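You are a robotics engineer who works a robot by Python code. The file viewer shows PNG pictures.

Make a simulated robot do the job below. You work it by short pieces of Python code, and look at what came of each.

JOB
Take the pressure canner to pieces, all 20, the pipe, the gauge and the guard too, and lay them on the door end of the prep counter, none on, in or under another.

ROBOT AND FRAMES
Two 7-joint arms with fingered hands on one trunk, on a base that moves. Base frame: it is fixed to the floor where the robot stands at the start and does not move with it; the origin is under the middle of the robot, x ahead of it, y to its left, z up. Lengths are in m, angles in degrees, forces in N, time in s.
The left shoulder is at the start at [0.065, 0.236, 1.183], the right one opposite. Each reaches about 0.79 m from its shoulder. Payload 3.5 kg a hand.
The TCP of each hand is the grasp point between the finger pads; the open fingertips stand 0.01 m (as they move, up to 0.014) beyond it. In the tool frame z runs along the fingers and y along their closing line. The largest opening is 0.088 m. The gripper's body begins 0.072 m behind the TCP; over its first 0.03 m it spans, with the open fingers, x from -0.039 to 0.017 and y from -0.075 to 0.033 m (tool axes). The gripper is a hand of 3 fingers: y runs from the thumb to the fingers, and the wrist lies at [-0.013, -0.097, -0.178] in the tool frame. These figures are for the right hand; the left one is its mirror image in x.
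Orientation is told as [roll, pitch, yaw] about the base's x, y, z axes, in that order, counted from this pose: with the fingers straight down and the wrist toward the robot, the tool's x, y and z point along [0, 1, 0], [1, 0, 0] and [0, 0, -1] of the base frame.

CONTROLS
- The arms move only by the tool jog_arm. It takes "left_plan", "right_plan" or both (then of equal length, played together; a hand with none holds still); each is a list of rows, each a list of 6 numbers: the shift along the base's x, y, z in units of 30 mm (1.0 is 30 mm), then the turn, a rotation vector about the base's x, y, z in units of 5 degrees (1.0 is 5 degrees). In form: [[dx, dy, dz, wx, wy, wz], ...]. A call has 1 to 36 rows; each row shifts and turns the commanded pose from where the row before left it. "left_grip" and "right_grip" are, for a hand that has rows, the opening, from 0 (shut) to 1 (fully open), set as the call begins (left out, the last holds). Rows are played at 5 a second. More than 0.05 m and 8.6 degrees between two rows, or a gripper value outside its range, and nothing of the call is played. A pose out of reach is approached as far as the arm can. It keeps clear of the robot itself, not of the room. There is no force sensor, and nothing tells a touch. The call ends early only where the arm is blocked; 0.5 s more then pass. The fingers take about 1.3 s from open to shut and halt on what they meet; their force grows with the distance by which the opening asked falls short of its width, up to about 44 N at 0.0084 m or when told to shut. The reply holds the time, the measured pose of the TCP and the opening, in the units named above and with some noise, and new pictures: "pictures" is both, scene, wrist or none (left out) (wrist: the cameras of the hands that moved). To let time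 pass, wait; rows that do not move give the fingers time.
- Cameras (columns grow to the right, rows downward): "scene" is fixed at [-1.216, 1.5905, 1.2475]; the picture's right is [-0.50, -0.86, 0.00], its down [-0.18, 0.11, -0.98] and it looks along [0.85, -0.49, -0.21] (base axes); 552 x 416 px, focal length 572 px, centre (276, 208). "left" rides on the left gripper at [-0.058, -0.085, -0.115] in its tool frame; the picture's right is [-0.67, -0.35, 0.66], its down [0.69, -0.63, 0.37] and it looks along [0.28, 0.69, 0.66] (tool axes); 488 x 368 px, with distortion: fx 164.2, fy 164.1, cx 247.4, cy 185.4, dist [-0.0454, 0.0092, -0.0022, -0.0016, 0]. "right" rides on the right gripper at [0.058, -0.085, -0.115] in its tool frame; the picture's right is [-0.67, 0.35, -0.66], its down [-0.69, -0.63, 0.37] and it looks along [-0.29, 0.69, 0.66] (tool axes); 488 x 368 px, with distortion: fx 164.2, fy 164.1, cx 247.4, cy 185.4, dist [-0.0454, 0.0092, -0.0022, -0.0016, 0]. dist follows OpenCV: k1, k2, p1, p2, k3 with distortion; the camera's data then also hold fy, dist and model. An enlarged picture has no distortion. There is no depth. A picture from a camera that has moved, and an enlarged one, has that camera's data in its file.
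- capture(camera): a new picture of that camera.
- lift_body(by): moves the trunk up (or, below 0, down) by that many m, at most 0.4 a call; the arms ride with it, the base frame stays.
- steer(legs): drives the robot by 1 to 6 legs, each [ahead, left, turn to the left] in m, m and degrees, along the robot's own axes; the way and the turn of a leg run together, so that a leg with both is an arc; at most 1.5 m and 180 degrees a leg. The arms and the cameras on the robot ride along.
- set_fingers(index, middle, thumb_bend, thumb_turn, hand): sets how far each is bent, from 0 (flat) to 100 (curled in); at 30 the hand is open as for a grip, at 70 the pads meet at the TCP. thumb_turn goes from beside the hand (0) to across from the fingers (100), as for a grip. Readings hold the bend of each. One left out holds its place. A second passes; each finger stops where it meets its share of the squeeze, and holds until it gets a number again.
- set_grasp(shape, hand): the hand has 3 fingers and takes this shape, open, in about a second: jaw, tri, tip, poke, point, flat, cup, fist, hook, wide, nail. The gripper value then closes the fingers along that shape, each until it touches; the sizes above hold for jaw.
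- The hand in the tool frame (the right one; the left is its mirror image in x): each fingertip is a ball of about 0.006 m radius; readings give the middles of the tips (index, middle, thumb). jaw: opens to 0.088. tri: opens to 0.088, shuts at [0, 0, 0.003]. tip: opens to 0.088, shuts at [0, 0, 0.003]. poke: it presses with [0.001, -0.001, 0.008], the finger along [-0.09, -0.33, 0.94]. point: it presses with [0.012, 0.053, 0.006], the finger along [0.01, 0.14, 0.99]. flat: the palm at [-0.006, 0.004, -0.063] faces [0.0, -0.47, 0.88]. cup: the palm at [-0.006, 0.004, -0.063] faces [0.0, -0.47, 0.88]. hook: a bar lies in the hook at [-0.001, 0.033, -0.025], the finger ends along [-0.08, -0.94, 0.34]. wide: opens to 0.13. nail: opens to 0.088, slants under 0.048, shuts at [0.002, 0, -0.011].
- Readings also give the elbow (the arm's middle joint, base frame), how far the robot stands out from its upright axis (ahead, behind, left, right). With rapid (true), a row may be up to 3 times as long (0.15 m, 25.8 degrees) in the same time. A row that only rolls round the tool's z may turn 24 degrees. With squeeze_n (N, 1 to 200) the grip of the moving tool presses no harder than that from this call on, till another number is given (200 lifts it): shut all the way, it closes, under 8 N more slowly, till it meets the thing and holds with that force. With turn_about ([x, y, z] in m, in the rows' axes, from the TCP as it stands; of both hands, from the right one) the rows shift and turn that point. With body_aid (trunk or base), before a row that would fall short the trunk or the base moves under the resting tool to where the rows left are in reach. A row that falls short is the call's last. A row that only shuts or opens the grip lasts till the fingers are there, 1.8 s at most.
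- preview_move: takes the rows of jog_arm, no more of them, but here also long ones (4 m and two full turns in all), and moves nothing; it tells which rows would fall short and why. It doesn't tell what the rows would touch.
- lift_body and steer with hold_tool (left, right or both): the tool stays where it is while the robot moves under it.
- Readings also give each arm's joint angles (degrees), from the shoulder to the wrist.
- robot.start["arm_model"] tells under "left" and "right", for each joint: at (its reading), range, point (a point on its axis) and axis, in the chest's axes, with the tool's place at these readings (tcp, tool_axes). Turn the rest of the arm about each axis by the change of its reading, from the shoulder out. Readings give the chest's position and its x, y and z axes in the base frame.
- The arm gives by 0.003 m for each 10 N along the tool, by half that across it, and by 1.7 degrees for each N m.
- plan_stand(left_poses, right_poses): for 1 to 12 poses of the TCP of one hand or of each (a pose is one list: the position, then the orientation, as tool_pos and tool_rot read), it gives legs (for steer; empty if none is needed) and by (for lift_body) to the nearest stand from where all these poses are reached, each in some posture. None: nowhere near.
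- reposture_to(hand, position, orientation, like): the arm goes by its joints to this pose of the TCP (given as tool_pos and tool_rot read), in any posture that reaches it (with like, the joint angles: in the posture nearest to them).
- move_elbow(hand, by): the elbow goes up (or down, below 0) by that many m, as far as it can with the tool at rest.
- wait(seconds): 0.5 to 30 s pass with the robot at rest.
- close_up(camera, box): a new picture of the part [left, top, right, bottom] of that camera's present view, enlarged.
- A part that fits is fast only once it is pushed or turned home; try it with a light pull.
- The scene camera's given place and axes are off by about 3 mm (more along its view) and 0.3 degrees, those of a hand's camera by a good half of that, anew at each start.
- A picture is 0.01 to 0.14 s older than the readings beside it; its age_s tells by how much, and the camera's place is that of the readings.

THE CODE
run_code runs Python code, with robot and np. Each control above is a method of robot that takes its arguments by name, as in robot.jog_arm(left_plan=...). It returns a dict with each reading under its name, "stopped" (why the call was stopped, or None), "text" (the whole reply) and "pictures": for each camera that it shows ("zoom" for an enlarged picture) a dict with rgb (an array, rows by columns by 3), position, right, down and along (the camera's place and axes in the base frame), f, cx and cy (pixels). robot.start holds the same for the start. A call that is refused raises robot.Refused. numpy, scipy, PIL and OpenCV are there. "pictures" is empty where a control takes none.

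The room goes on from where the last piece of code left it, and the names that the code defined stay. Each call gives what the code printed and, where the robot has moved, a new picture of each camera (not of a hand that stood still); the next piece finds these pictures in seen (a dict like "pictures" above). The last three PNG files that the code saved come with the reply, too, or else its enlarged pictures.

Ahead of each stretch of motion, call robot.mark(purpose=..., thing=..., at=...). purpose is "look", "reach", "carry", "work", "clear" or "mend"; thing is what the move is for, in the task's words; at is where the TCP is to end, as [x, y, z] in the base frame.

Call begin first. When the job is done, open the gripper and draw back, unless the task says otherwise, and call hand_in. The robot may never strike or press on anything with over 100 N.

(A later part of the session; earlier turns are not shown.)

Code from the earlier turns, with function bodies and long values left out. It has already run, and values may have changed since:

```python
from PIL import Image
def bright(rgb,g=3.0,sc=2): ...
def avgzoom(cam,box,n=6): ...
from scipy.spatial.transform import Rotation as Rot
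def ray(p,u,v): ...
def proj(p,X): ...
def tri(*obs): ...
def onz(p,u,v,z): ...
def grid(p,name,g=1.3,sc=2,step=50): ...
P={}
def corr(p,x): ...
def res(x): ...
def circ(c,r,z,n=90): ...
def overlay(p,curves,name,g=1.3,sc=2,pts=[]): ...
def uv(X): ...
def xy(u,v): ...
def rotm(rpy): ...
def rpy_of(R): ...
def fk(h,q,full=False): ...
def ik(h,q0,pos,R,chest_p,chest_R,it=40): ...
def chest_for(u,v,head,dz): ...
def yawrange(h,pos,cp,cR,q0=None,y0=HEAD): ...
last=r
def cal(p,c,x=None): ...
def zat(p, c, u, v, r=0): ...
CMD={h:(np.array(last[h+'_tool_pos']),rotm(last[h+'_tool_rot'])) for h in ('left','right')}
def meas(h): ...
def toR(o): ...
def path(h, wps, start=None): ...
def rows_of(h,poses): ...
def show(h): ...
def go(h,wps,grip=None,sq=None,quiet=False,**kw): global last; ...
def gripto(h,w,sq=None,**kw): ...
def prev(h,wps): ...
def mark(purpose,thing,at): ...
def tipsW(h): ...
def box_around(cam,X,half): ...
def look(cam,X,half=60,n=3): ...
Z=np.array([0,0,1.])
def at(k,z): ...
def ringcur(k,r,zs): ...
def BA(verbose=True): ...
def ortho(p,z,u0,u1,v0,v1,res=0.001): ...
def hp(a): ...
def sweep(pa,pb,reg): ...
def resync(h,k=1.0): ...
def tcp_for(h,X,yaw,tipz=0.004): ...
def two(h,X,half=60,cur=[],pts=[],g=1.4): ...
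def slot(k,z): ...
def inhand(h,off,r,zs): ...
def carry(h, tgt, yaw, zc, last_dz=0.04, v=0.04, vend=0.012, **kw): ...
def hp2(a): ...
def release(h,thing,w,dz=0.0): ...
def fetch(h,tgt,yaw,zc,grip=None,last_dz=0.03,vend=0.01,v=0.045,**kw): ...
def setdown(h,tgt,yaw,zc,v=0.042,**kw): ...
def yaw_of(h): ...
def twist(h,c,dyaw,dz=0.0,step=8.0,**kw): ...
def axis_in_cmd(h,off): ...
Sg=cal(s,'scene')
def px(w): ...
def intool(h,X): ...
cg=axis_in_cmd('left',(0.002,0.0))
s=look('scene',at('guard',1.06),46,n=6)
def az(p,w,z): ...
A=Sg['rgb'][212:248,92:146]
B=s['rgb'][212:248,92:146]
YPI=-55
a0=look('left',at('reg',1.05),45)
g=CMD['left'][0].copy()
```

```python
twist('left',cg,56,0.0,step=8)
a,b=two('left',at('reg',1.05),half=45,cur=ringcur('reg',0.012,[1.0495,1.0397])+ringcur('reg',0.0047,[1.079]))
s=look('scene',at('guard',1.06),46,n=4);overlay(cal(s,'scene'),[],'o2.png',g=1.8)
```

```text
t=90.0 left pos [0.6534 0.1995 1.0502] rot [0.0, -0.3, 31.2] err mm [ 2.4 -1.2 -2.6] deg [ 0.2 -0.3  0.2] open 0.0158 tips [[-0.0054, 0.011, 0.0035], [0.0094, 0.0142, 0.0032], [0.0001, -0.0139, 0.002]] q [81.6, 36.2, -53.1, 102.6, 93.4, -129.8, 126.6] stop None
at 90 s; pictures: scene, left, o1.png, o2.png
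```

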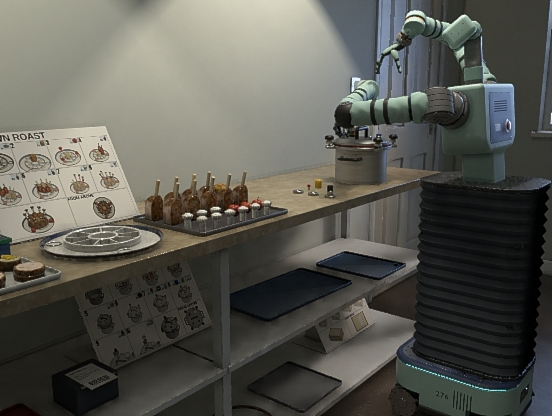

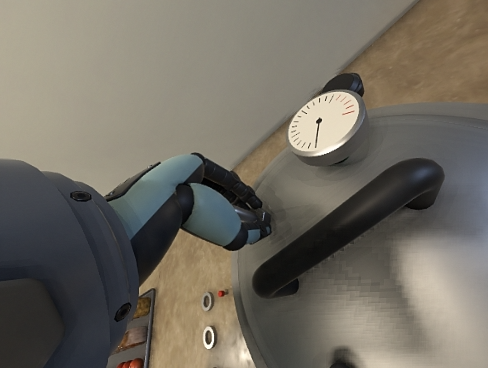

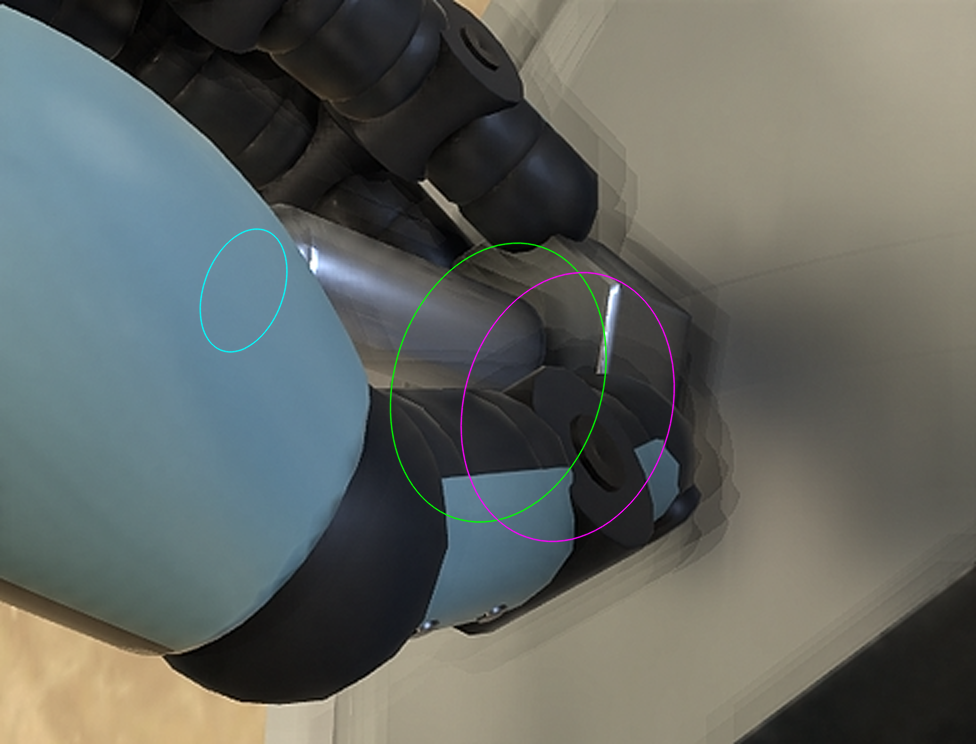

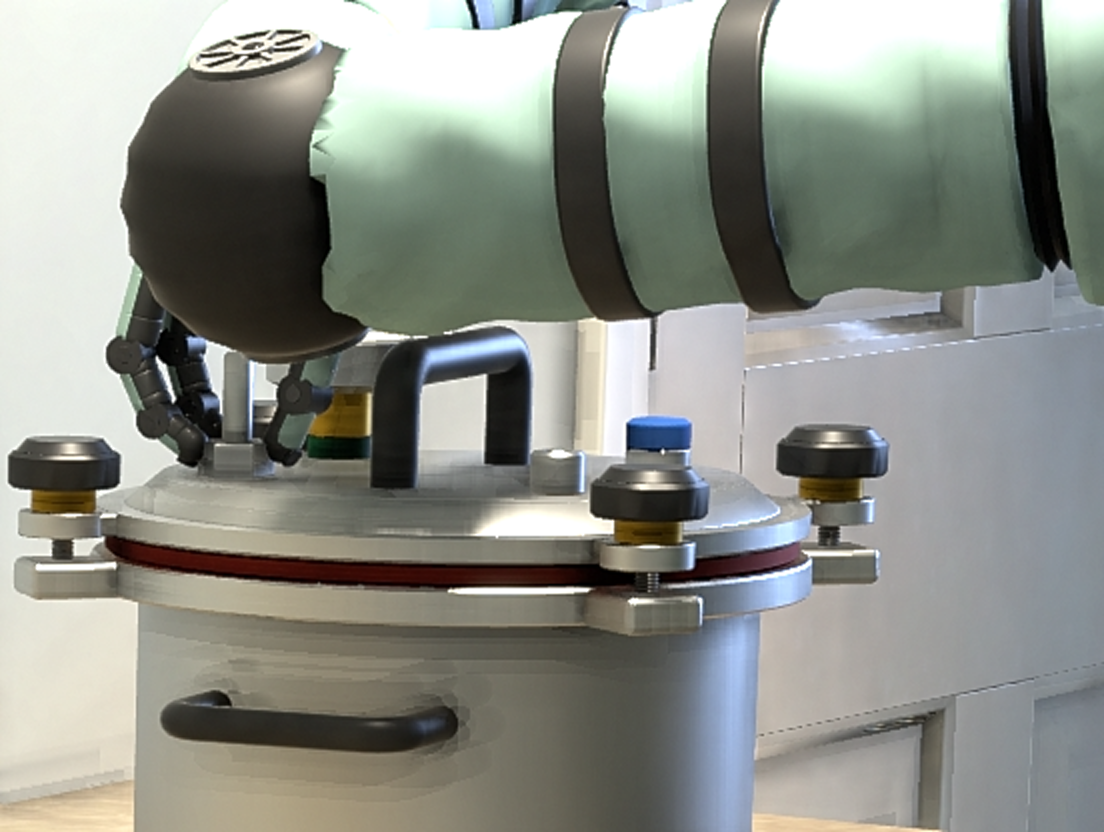

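```python
s=look('scene',at('guard',1.06),46,n=8)
A=Sg['rgb'][168:248,92:146];B=s['rgb'][168:248,92:146]
Image.fromarray(np.hstack([bright(A,1.8,10),bright(B,1.8,10)])).save('o1.png')
print(np.round(Sg['rgb'][171:183,115:121].mean((1,2))));print(np.round(s['rgb'][171:183,115:121].mean((1,2))))
print(np.round(Sg['rgb'][216:244,112:122].mean((1,2))));print(np.round(s['rgb'][216:244,112:122].mean((1,2))))
```

```text
[128. 128. 128. 128. 127. 116. 170. 101. 152. 106. 103. 103.]
[26. 26. 30. 45. 85. 72. 70. 71. 70. 71. 71. 72.]
[ 60.  58.  58.  57.  55.  54.  94. 108.  77.  71.  71.  71.  71.  71.  72.  72.  71.  68.  70.  65.  61.  63.  66.  63.  69.  94. 108. 116.]
[41. 41. 42. 41. 39. 35. 83. 67. 61. 56. 55. 56. 56. 57. 58. 59. 54. 53. 55. 47. 44. 48. 49. 56. 57. 72. 80. 90.]
at 90 s; pictures: o1.png
```

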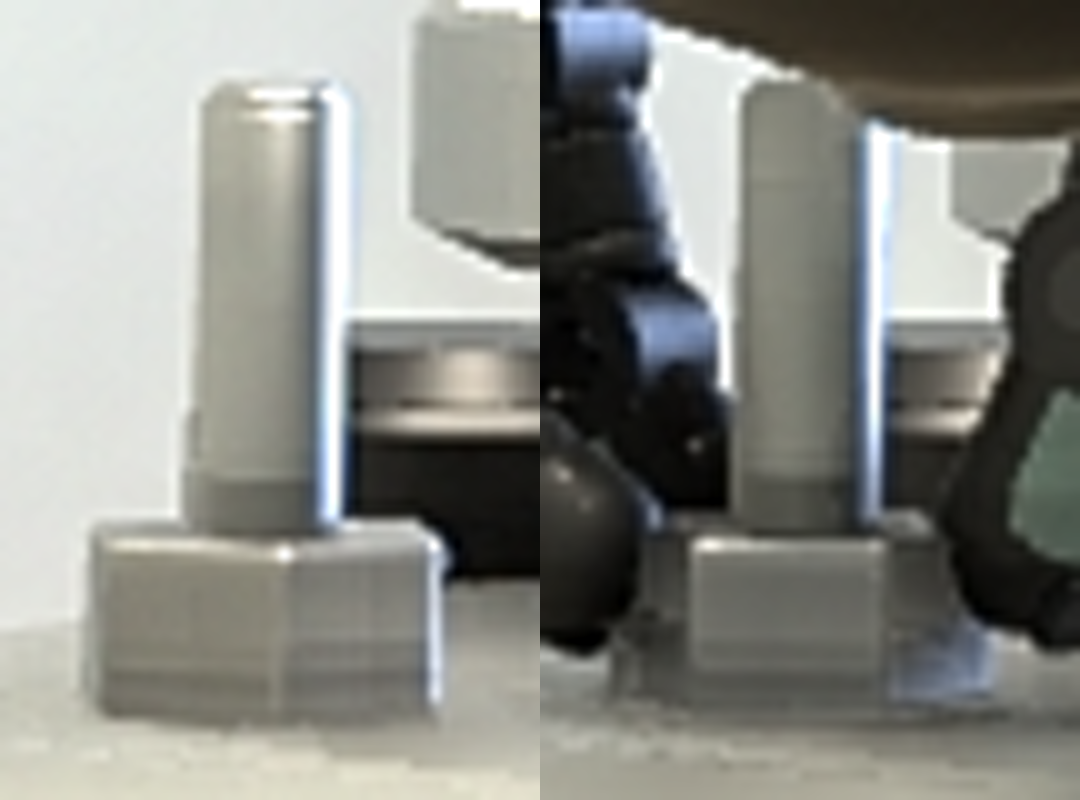

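```python
g=CMD['left'][0].copy()
go('left',[(g+Z*0.003,None,0.001)],sq=25)
s2=look('scene',at('guard',1.06),46,n=4);overlay(cal(s2,'scene'),[],'o2.png',g=1.8)
a=look('left',at('reg',1.05),45);overlay(cal(a,'left'),[],'o1.png',g=1.6)
```

```text
t=91.0 left pos [0.6555 0.1994 1.0555] rot [0.0, -0.6, 31.3] err mm [ 4.5 -1.3 -0.3] deg [ 0.3 -0.5  0.3] open 0.0099 tips [[-0.0055, 0.0039, 0.0004], [0.0102, 0.0118, 0.0034], [-0.0043, -0.0024, -0.0011]] q [82.3, 36.2, -52.9, 102.2, 93.9, -130.1, 126.6] stop None
at 91 s; pictures: scene, left, o2.png, o1.png
```

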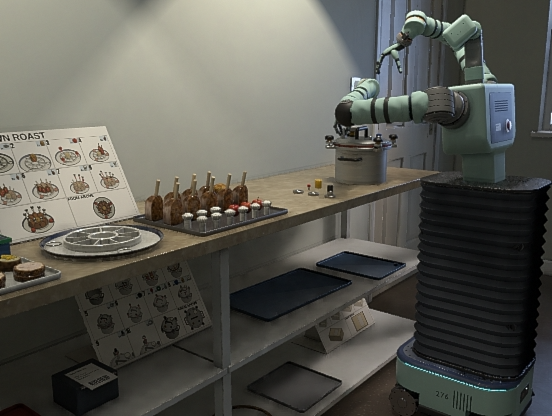

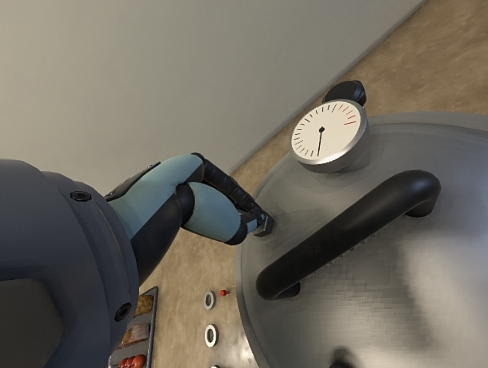

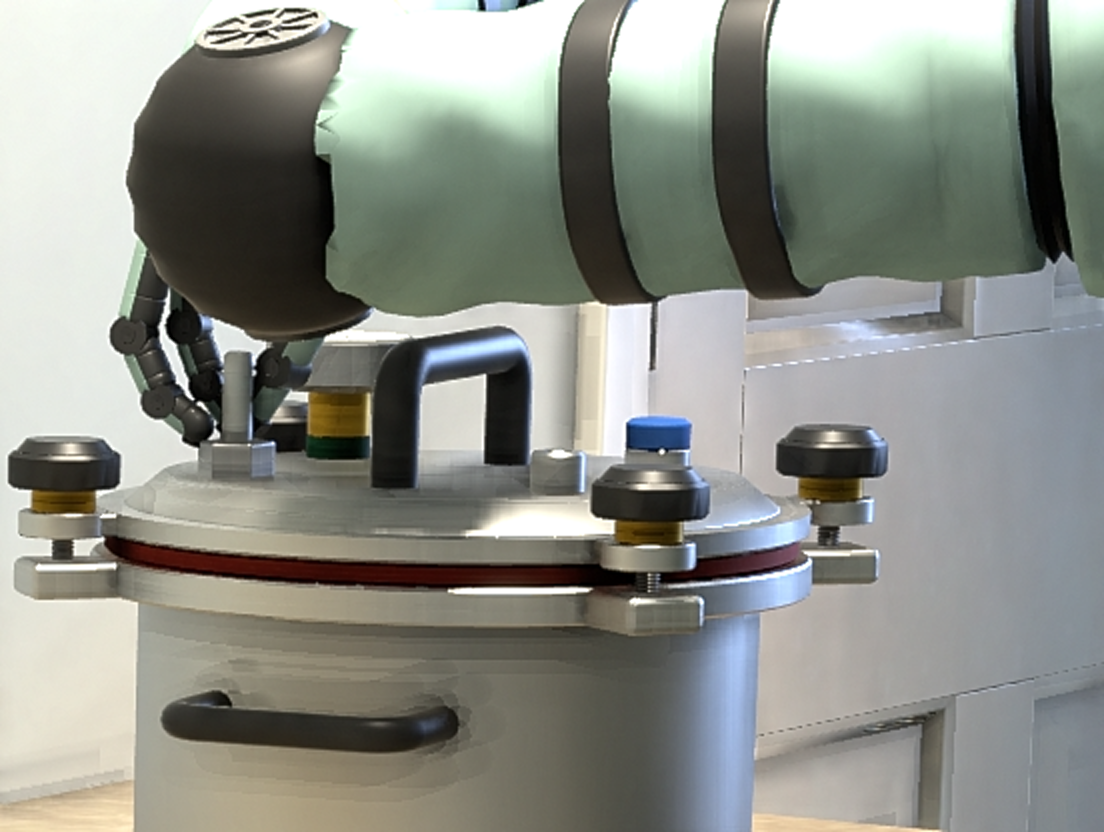

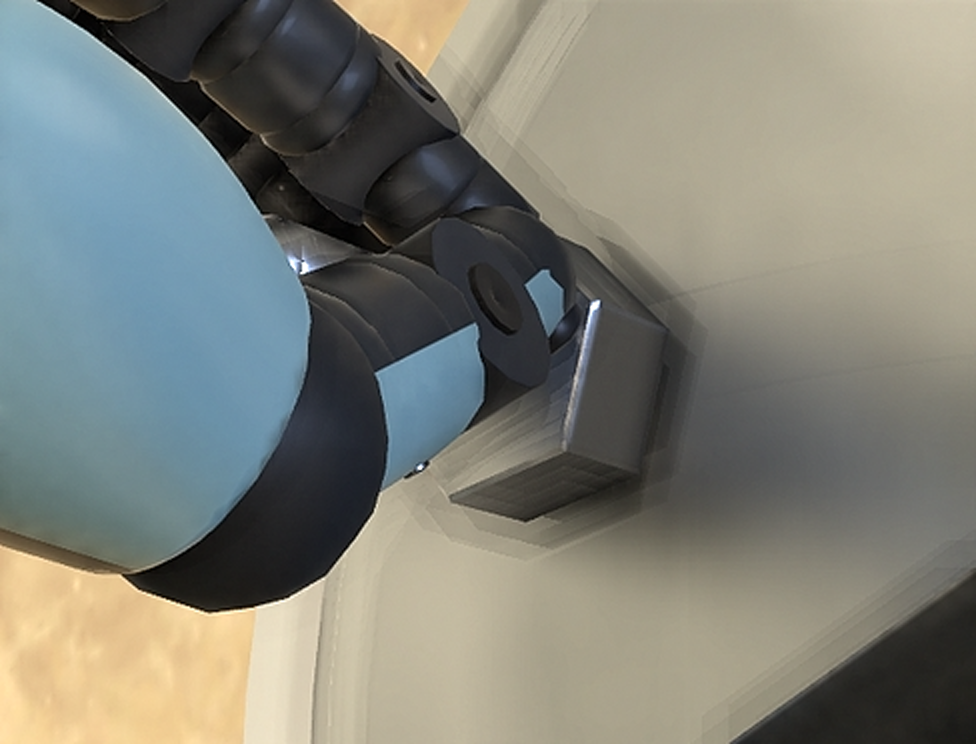

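```python
s2=look('scene',at('guard',1.06),46,n=8)
A=Sg['rgb'][168:248,92:146];B=s2['rgb'][168:248,92:146]
Image.fromarray(np.hstack([bright(A,1.8,10),bright(B,1.8,10)])).save('o1.png')
print(np.round(Sg['rgb'][171:183,115:121].mean((1,2))));print(np.round(s2['rgb'][171:183,115:121].mean((1,2))))
print(np.round(Sg['rgb'][216:244,112:122].mean((1,2))));print(np.round(s2['rgb'][216:244,112:122].mean((1,2))))
p=avgzoom('scene',[115,272,207,341],12)
Image.fromarray(bright(p['rgb'][20:260,0:300],3.3,4)).save('o2.png');Image.fromarray(bright(p['rgb'][0:240,230:530],3.3,4)).save('o3.png')
```

```text
[128. 128. 128. 128. 127. 116. 170. 101. 152. 106. 103. 103.]
[127. 127. 128. 132. 102.  69.  69.  69.  70.  70.  70.  71.]
[ 60.  58.  58.  57.  55.  54.  94. 108.  77.  71.  71.  71.  71.  71.  72.  72.  71.  68.  70.  65.  61.  63.  66.  63.  69.  94. 108. 116.]
[43. 44. 44. 44. 42. 39. 99. 73. 63. 58. 57. 58. 59. 60. 61. 63. 56. 54. 57. 51. 47. 50. 52. 57. 58. 71. 80. 90.]
at 91 s; pictures: o1.png, o2.png, o3.png
```

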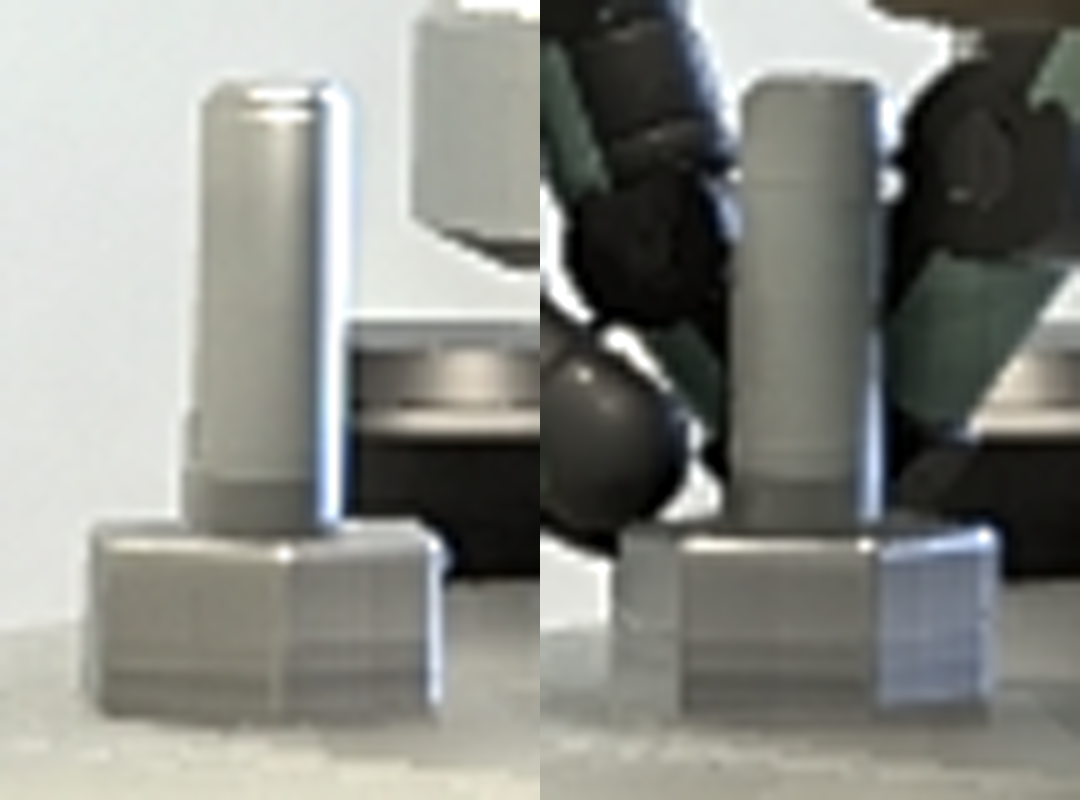

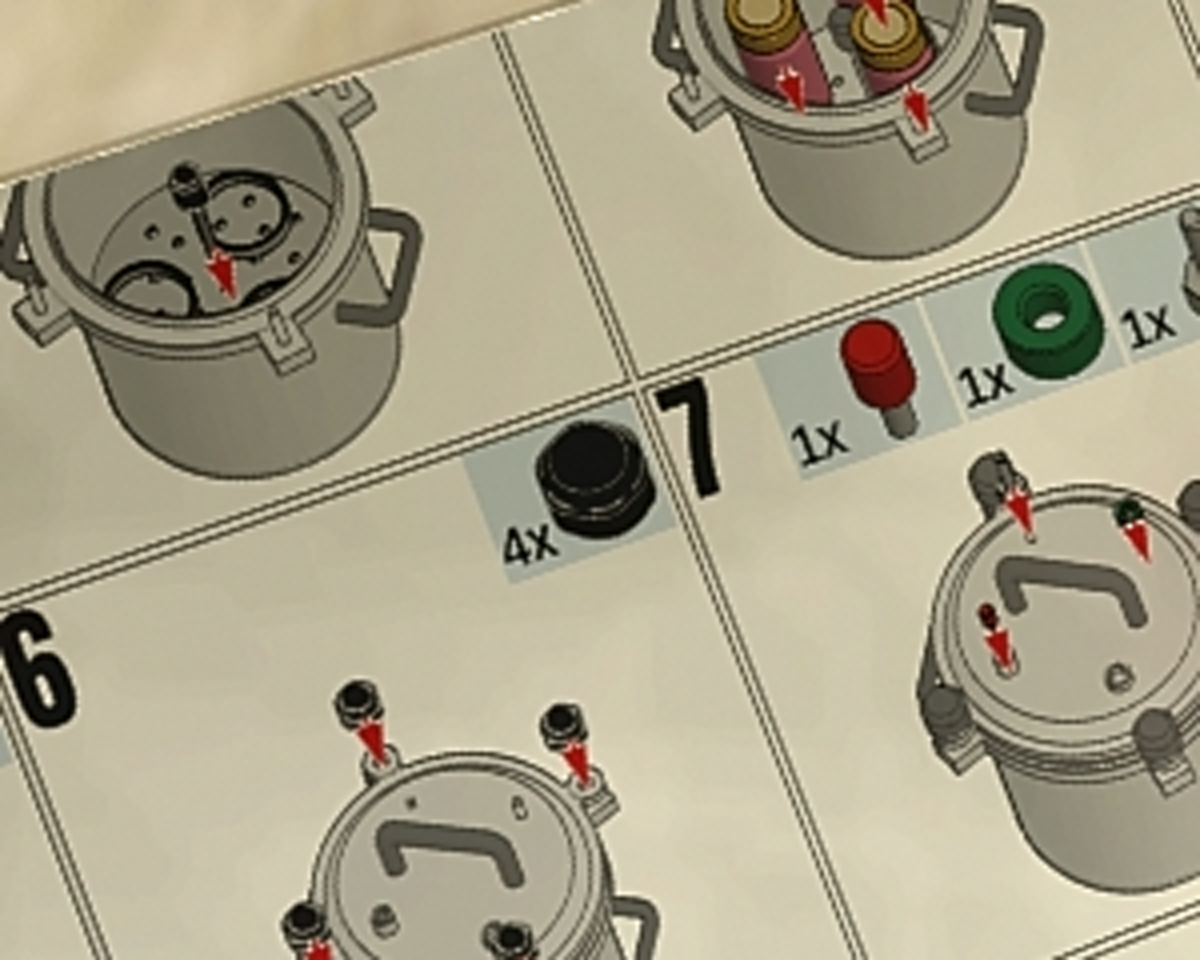

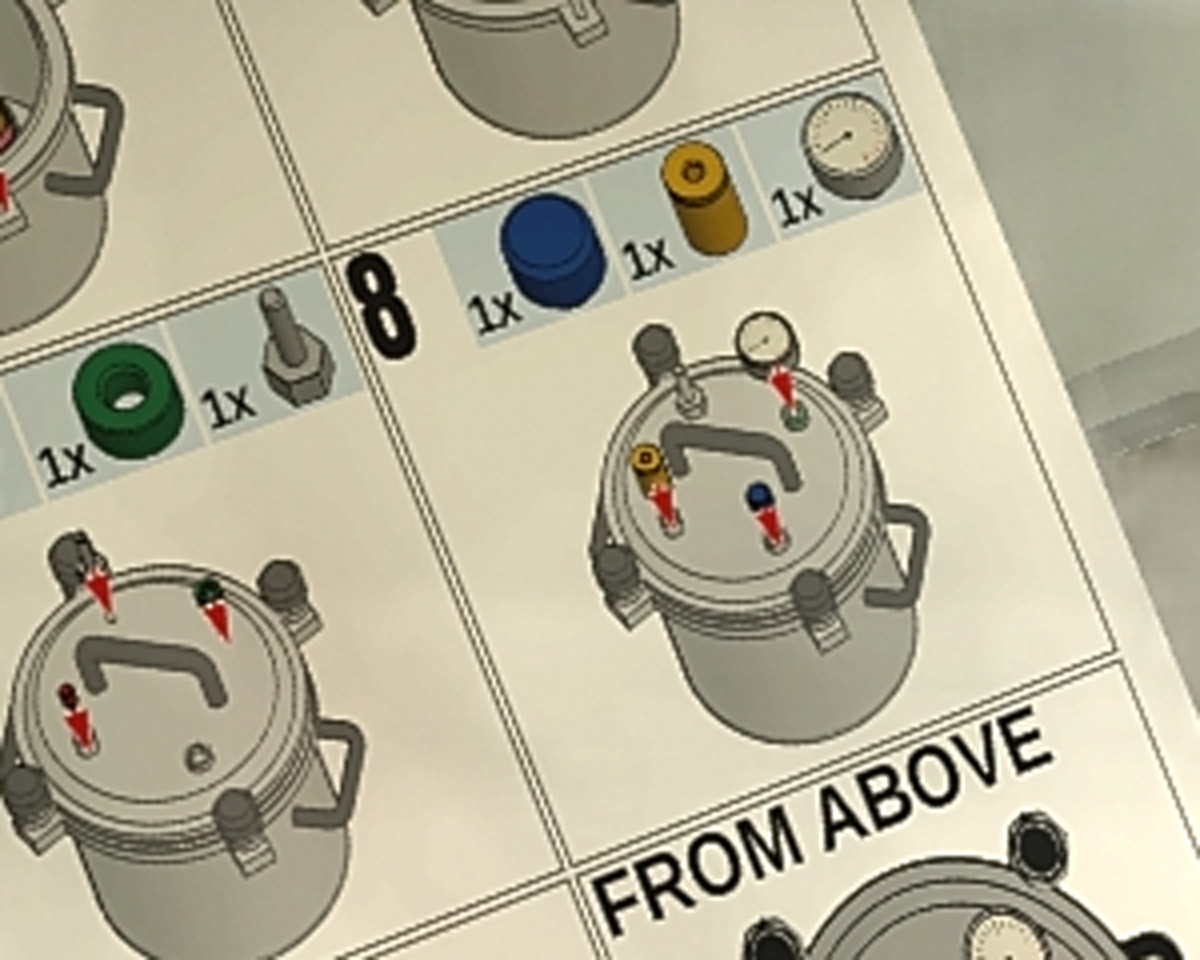

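```python
def roll(h,dyaw,step,**kw):
    p,R=CMD[h];n=int(np.ceil(abs(dyaw)/step))
    return go(h,[(p,Rot.from_euler('z',dyaw*i/n,degrees=True).as_matrix()@R,1.0,0,30) for i in range(1,n+1)],**kw)
axp=np.array([0.6495,0.2024,1.0485])
R_=toR(31);rows=rows_of('left',[(axp,R_)])+[[0,0,0,0,0,-3.6]]*7
print(robot.preview_move(left_plan=rows)['text'])
```

```text
every row is in reach
left fingertips at the last pose, as now bent (base frame): [[0.645, 0.198, 1.047], [0.659, 0.189, 1.045], [0.646, 0.204, 1.049]]
at 91 s; pictures: scene
```

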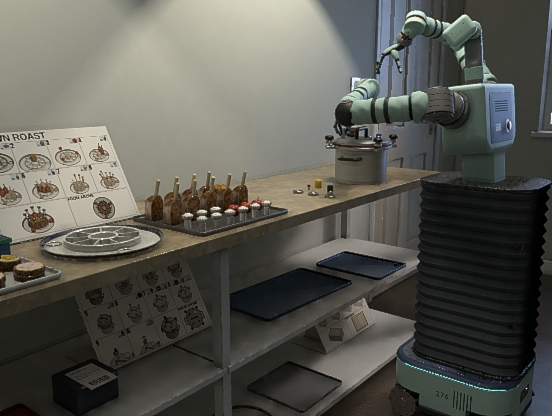

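```python
mark('work','pipe',axp)
gripto('left',0.034)
go('left',[(axp+Z*0.002,23,0.01,0,8.1)],quiet=True)
roll('left',-112,19,quiet=True)
go('left',[(axp,None,0.004)],quiet=True)
gripto('left',0.0,sq=12)
a0=look('left',at('reg',1.05),45);overlay(cal(a0,'left'),ringcur('reg',0.012,[1.0495,1.0397]),'o3.png',g=1.5)
roll('left',132,11)
a=look('left',at('reg',1.05),45);overlay(cal(a,'left'),ringcur('reg',0.012,[1.0495,1.0397]),'o2.png',g=1.6)
s3=look('scene',at('guard',1.06),46,n=8)
Image.fromarray(np.hstack([bright(A,1.8,10),bright(s3['rgb'][168:248,92:146],1.8,10)])).save('o1.png')
print(np.round(s3['rgb'][171:183,115:121].mean((1,2))));print(np.round(s3['rgb'][216:244,112:122].mean((1,2))))
```

```text
t=92.1 left pos [0.6512 0.2004 1.0549] rot [0.0, -0.3, 31.2] err mm [ 0.2 -0.3 -0.9] deg [ 0.2 -0.3  0.2] open 0.0346 tips [[-0.0051, 0.0228, 0.0033], [0.0093, 0.0228, 0.0037], [-0.0002, -0.024, 0.002]] q [82.1, 36.3, -52.9, 102.3, 94.1, -130.0, 126.3] stop None
t=96.2 left pos [0.649  0.202  1.0474] rot [-0.2, 0.1, -88.9] err mm [-0.5 -0.4 -1.1] deg [0.1 0.2 0.1] open 0.0189 tips [[-0.0057, 0.0128, 0.0027], [0.0088, 0.0124, 0.0029], [-0.0013, -0.0173, 0.0024]] q [76.0, 28.5, -31.3, 67.8, 136.5, -123.8, -16.4] stop None
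t=99.1 left pos [0.6514 0.2013 1.0483] rot [-0.4, -0.3, 43.2] err mm [ 1.9 -1.1 -0.2] deg [-0.1 -0.5  0.2] open 0.016 tips [[-0.0057, 0.0128, 0.0027], [0.0094, 0.0146, 0.003], [-0.0005, -0.0147, 0.0026]] q [86.5, 35.9, -59.6, 100.0, 100.1, -134.9, 143.7] stop None
[127. 128. 129. 128.  91.  69.  62.  68.  65.  65.  67.  67.]
[ 40.  40.  39.  36.  43.  91. 106.  65.  61.  57.  56.  57.  59.  60.  61.  58.  55.  54.  56.  50.  47.  51.  49.  57.  61.  73.  80.  88.]
at 99 s; pictures: scene, left, o3.png, o2.png, o1.png
```

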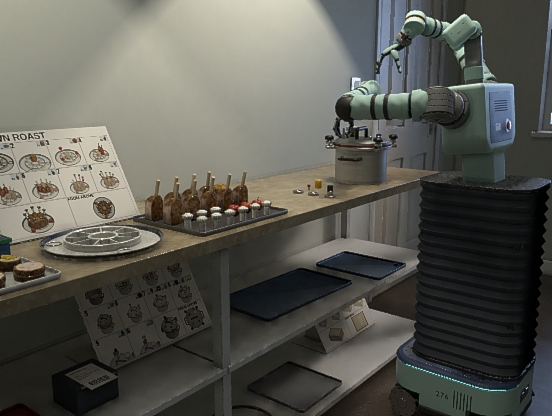

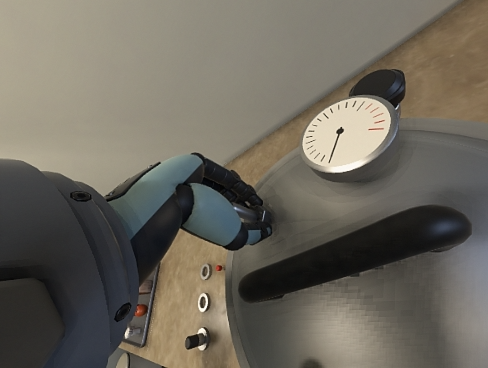

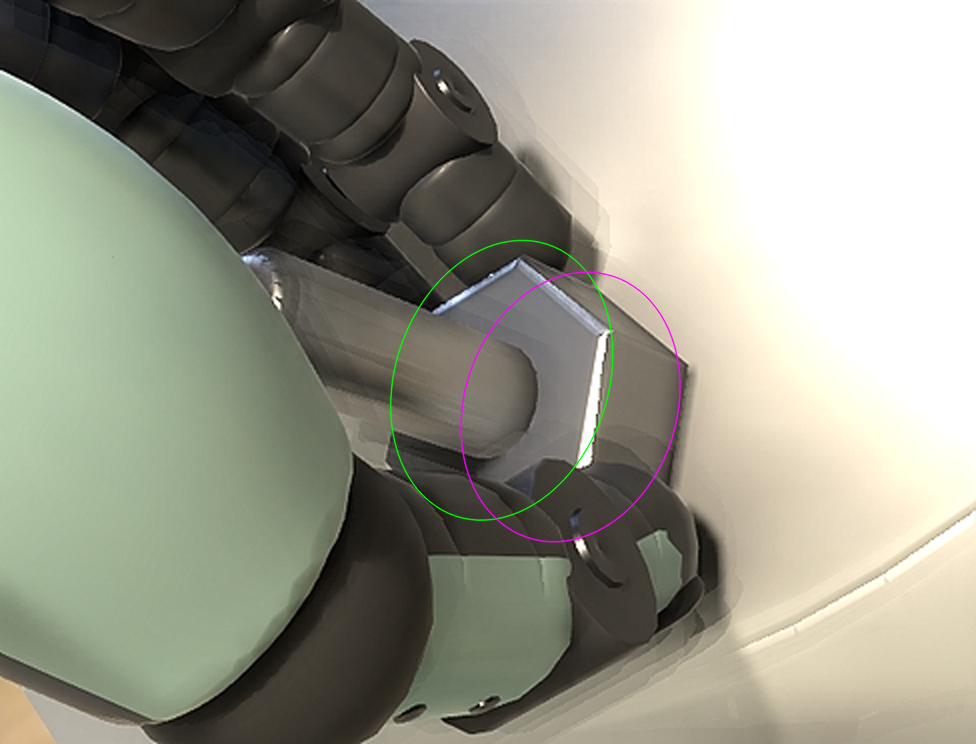

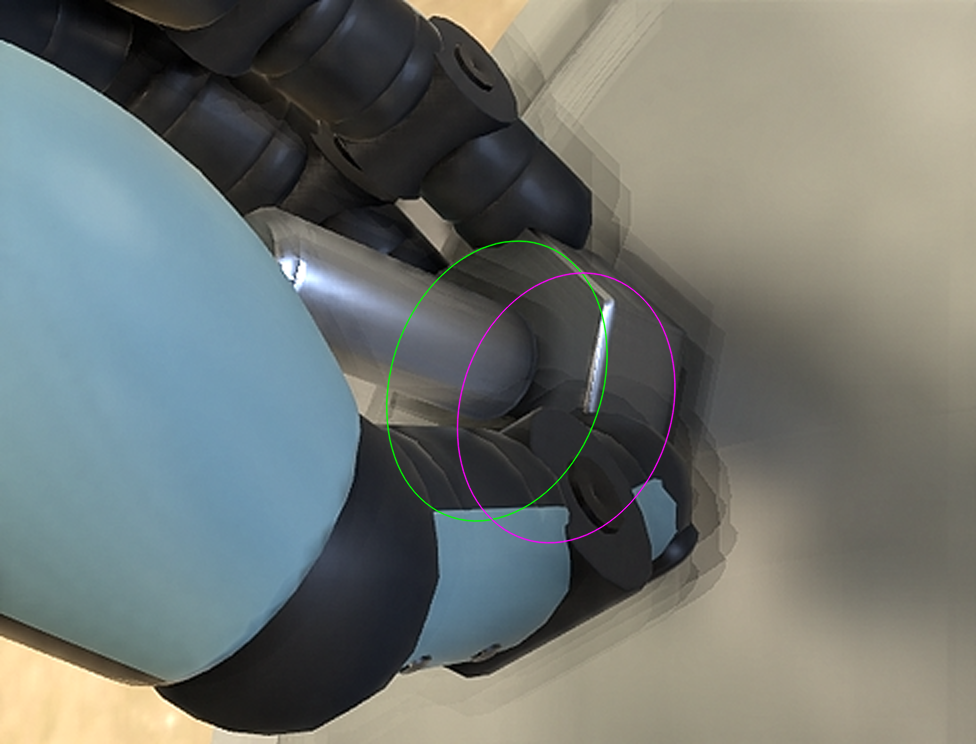

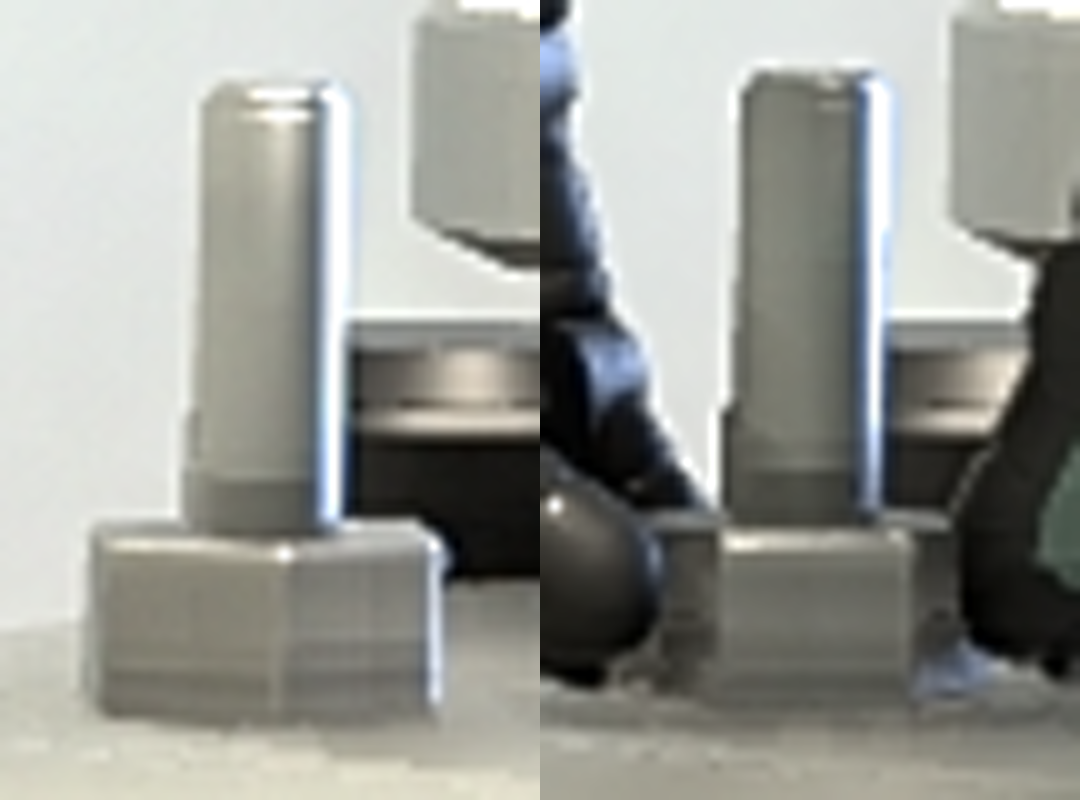

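```python
def pipe_top():
    s=avgzoom('scene',SB,4);pr=s['rgb'][150:183,115:121].mean((1,2))
    Image.fromarray(np.hstack([bright(Sg['rgb'][148:248,92:146],1.8,8),bright(s['rgb'][148:248,92:146],1.8,8)])).save('o1.png')
    print(np.round(pr));return s
SB=box_around('scene',at('guard',1.06),46)
go('left',[(axp+Z*0.0022,None,0.003)])
s=pipe_top()
```

```text
t=99.5 left pos [0.6513 0.2012 1.0488] rot [-0.4, -0.3, 43.2] err mm [ 1.8 -1.2 -1.9] deg [-0.1 -0.5  0.2] open 0.016 tips [[-0.0057, 0.0128, 0.0027], [0.0094, 0.0146, 0.003], [-0.0005, -0.0147, 0.0026]] q [86.8, 36.0, -59.8, 100.2, 100.5, -135.1, 144.0] stop None
[129. 129. 129. 129. 129. 128. 128. 128. 128. 128. 128. 128. 128. 128. 128. 128. 128. 127. 127. 127. 127. 127. 128. 130. 129.  83.  68.  60.  66.  63.  64.
  66.  67.]
at 100 s; pictures: scene, o1.png
```

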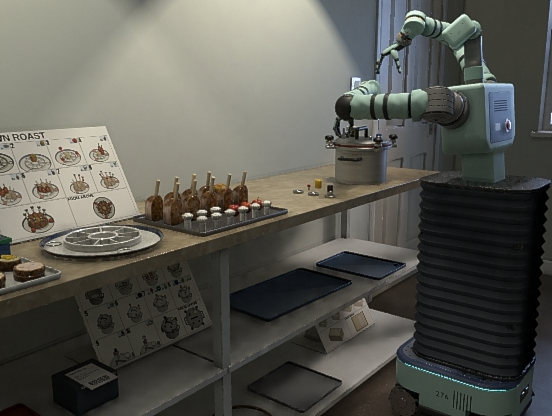

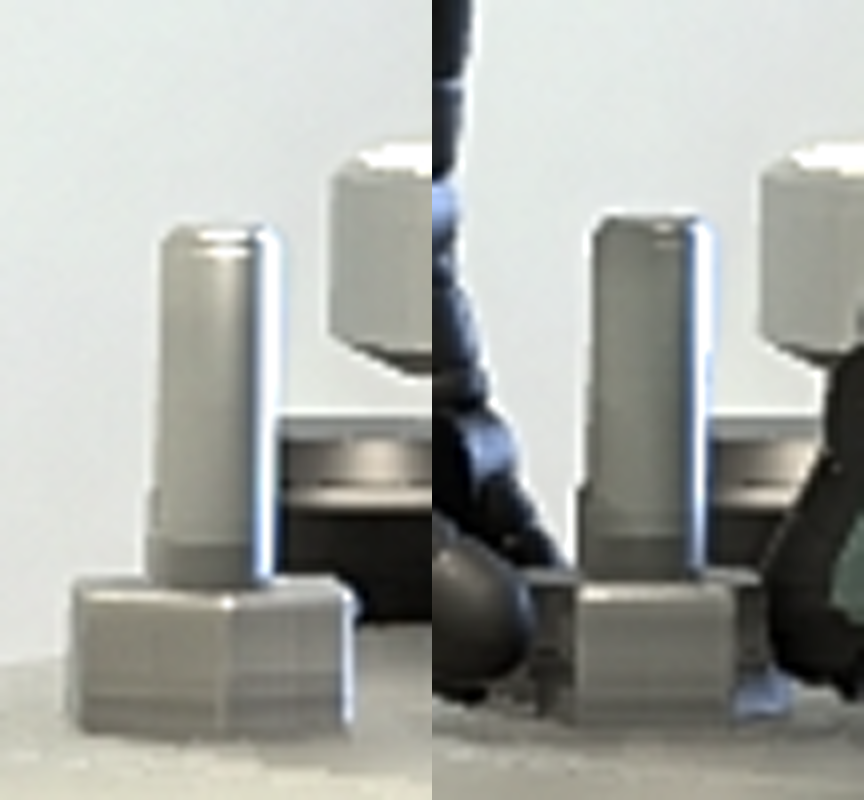

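```python
def stroke(h,ax,back,fwd,wopen,sq=12,pull=0.0022,bstep=20,fstep=12,quiet=True):
    if back:
        go(h,[(ax,None,0.004)],grip=wopen,quiet=True) if np.linalg.norm(CMD[h][0]-ax)>0.0035 else None
        gripto(h,wopen,quiet=True)
        p,R=CMD[h];n=int(np.ceil(back/bstep))
        go(h,[(p,Rot.from_euler('z',-back*i/n,degrees=True).as_matrix()@R,1.0,0,30) for i in range(1,n+1)]+([(ax,None,0.004)] if np.linalg.norm(p-ax)>1e-5 else []),quiet=True)
    gripto(h,0.0,sq=sq,quiet=quiet)
    p,R=CMD[h];n=int(np.ceil(fwd/fstep))
    w=[(p,Rot.from_euler('z',fwd*i/n,degrees=True).as_matrix()@R,1.0,0,30) for i in range(1,n+1)]
    if pull: w.append((p+Z*pull,None,0.003))
    go(h,w)
axp=np.array([0.6497,0.2026,1.0488])
stroke('left',axp,120,120,0.034,quiet=False)
s=pipe_top()
```

```text
t=103.9 left pos [0.6504 0.2022 1.0482] rot [-0.1, 0.0, -77.1] err mm [ 0.7 -0.4 -0.6] deg [-0.   0.1 -0.1] open 0.0188 tips [[-0.0051, 0.0128, 0.0028], [0.0092, 0.0128, 0.0028], [-0.0007, -0.0174, 0.0017]] q [73.2, 30.4, -29.6, 74.9, 128.5, -116.6, -7.7] stop None
t=106.5 left pos [0.6507 0.2018 1.0504] rot [-0.2, -0.1, 43.2] err mm [ 1.  -0.8 -0.6] deg [-0.1 -0.2  0.2] open 0.0156 tips [[-0.0065, 0.0132, 0.0026], [0.0089, 0.0142, 0.0033], [-0.0012, -0.0149, 0.002]] q [87.1, 36.0, -59.8, 99.7, 101.0, -135.0, 143.5] stop None
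[129. 129. 129. 129. 128. 128. 128. 128. 128. 128. 128. 128. 128. 128. 128. 128. 128. 127. 127. 127. 127. 127. 128. 131. 106.  66.  63.  63.  64.  64.  65.
  66.  67.]
at 106 s; pictures: scene, o1.png
```

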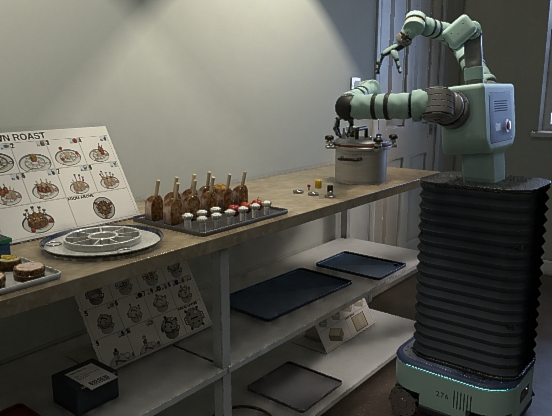

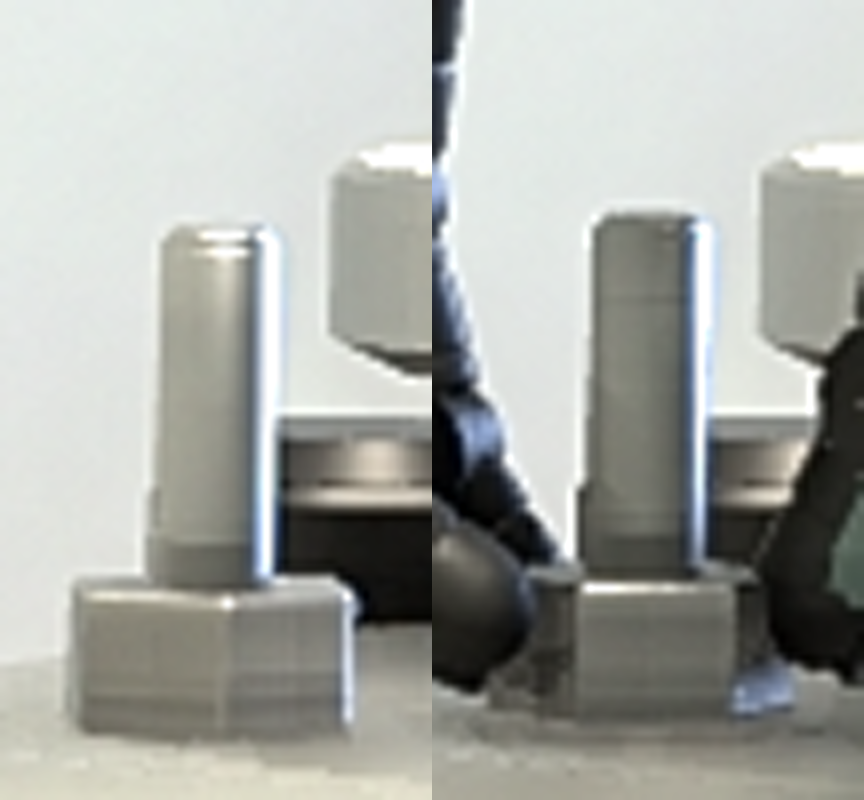

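```python
def pipe_h():
    s=avgzoom('scene',SB,3);pr=s['rgb'][160:181,115:121].mean((1,2));bg=pr[:4].mean();fg=pr[-3:].mean()
    Image.fromarray(np.hstack([bright(Sg['rgb'][148:248,92:146],1.8,8),bright(s['rgb'][148:248,92:146],1.8,8)])).save('o1.png')
    return np.clip((bg-pr)/(bg-fg),0,1).sum()*0.67
h0=pipe_h();print(h0)
for i in range(3):
    axp[2]+=0.00037
    stroke('left',axp,120,120,0.034)
    h1=pipe_h();print('rise mm',round(h1-h0,2))
    if h1-h0>1.0 or h1-h0<0.1 or last['left_opening']<0.013: break
    h0=h1
a=look('left',at('reg',1.05),45);overlay(cal(a,'left'),ringcur('reg',0.012,[1.0495,1.0397]),'o2.png',g=1.6)
```

```text
4.303835656213704
t=113.5 left pos [0.6527 0.2027 1.0504] rot [-0.1, -0.1, 43.3] err mm [ 3.   0.1 -1. ] deg [-0.  -0.1  0.3] open 0.0166 tips [[-0.0053, 0.0129, 0.0031], [0.0095, 0.0121, 0.0035], [-0.0017, -0.0159, 0.0024]] q [87.3, 36.0, -59.8, 99.9, 101.3, -135.3, 144.0] stop None
rise mm 0.23
t=120.6 left pos [0.6527 0.2011 1.0496] rot [-0.1, -0.1, 42.9] err mm [ 3.  -1.5 -2.1] deg [-0.  -0.1 -0.1] open 0.0179 tips [[-0.005, 0.0128, 0.0031], [0.0094, 0.0136, 0.0018], [-0.0017, -0.0148, 0.0014]] q [87.0, 36.0, -59.4, 99.9, 101.0, -135.4, 143.5] stop None
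rise mm 0.41
t=127.7 left pos [0.653  0.2016 1.0503] rot [0.0, -0.4, 43.1] err mm [ 3.3 -1.  -1.8] deg [ 0.3 -0.3  0.1] open 0.016 tips [[-0.0052, 0.0136, 0.0027], [0.0096, 0.0138, 0.0029], [-0.0001, -0.0151, 0.002]] q [86.9, 35.7, -59.5, 99.7, 100.9, -135.8, 143.8] stop None
rise mm 0.33
at 128 s; pictures: scene, o1.png, o2.png
```

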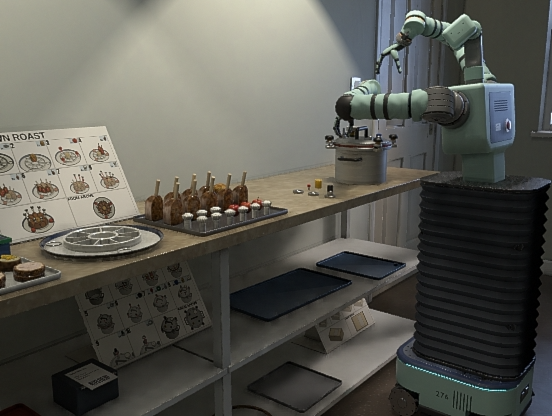

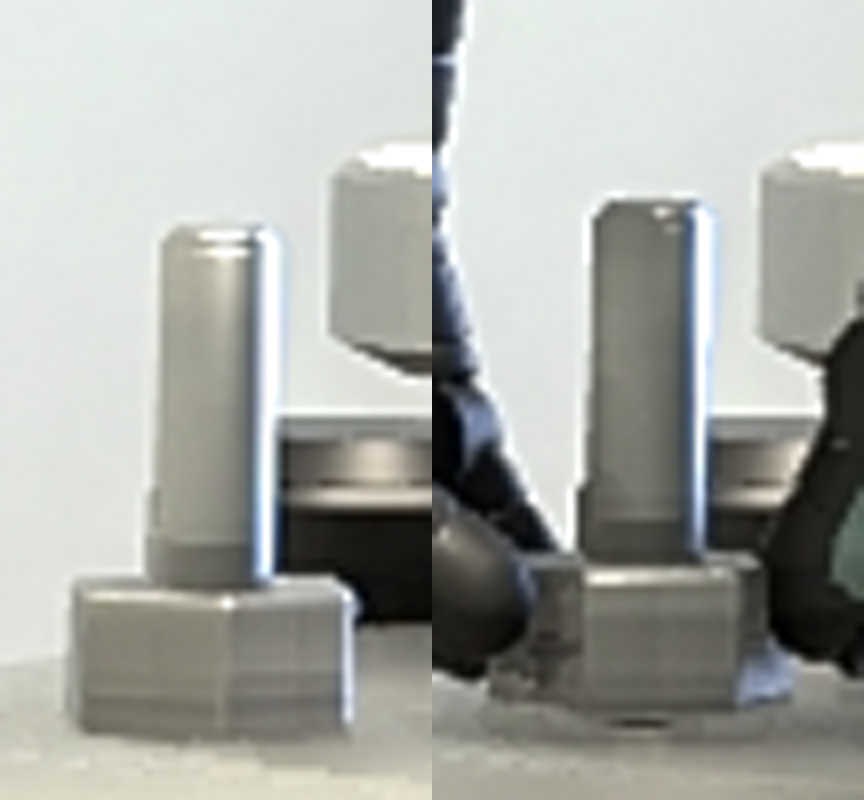

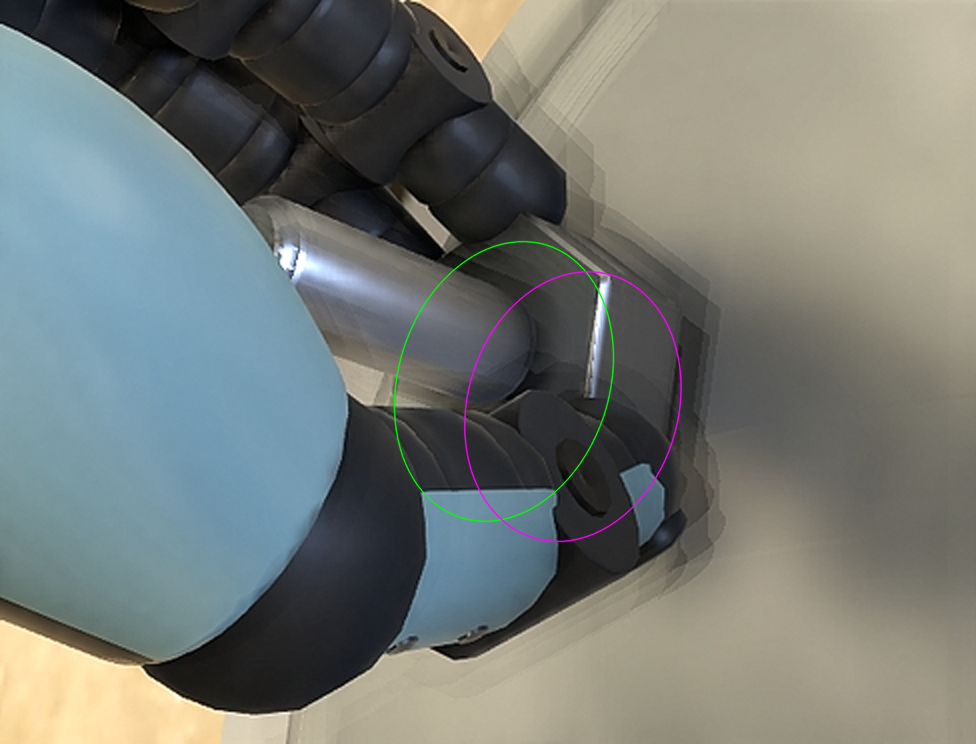

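```python
for rows in ([[0,0,0,0,0,-2]]*19,[[0,0,0,0,0,1]]*12):
    print(robot.preview_move(left_plan=rows)['text'])
try: print(robot.preview_move(left_plan=[[0,0,0,0,0,-3]]*3,turn_about=[0.001,0.001,0])['text'])
except Exception as e: print('refused',e)
print(last['text'])
```

```text
left hand would fall short: row 17, 18, 19 (row 17: joint 5 at its end (1 is at the shoulder); short by 0.002 m and 5.0 degrees; another posture of the arm reaches the last pose; with body_aid the robot looks for a place from which the rows are in reach)
left fingertips at the last pose, as now bent (base frame): [[0.637, 0.199, 1.049], [0.643, 0.187, 1.049], [0.663, 0.21, 1.05]]
every row is in reach
left fingertips at the last pose, as now bent (base frame): [[0.652, 0.216, 1.049], [0.638, 0.214, 1.049], [0.654, 0.188, 1.05]]
every row is in reach
left fingertips at the last pose, as now bent (base frame): [[0.663, 0.198, 1.049], [0.664, 0.212, 1.049], [0.635, 0.204, 1.05]]
time_s: 127.7
left_tool_pos: [0.653, 0.2016, 1.0503]
left_tool_rot: [0.0, -0.4, 43.1]
left_opening: 0.016
left_shape: jaw
left_bend: [63.0, 63.0, 62.0, 100.0]
left_fingertips: [[-0.0052, 0.0136, 0.0027], [0.0096, 0.0138, 0.0029], [-0.0001, -0.0151, 0.002]]
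left_joint angles: [86.9, 35.7, -59.5, 99.7, 100.9, -135.8, 143.8]
left_elbow: [0.4008, 0.3702, 1.1752]
right_tool_pos: [0.57, 0.0517, 1.2979]
right_tool_rot: [0.1, 0.2, 21.2]
right_opening: 0.0877
right_shape: jaw
right_bend: [30.0, 30.0, 30.0, 97.0]
right_fingertips: [[0.0048, 0.0488, 0.0018], [-0.0098, 0.0498, 0.0031], [0.0002, -0.0496, 0.0012]]
right_joint angles: [142.9, 58.1, -83.3, 105.4, -109.9, 107.4, -136.3]
right_elbow: [0.5146, -0.2776, 1.426]
left joints allow a turn about the tool's z of: [160.0, -60.0]
trunk travel left (down, up): [-0.25, 0.205]
robot x, y, heading: [0.1763, -0.0457, 21.3]
stands out: [0.576, 0.246, 0.364, 0.398]
chest position: [0.1819, -0.0407, 1.174]
chest axes: [[0.9264, 0.3583, -0.1154], [-0.3606, 0.9327, 0.001], [0.108, 0.0407, 0.9933]]
at 128 s; pictures: scene
```

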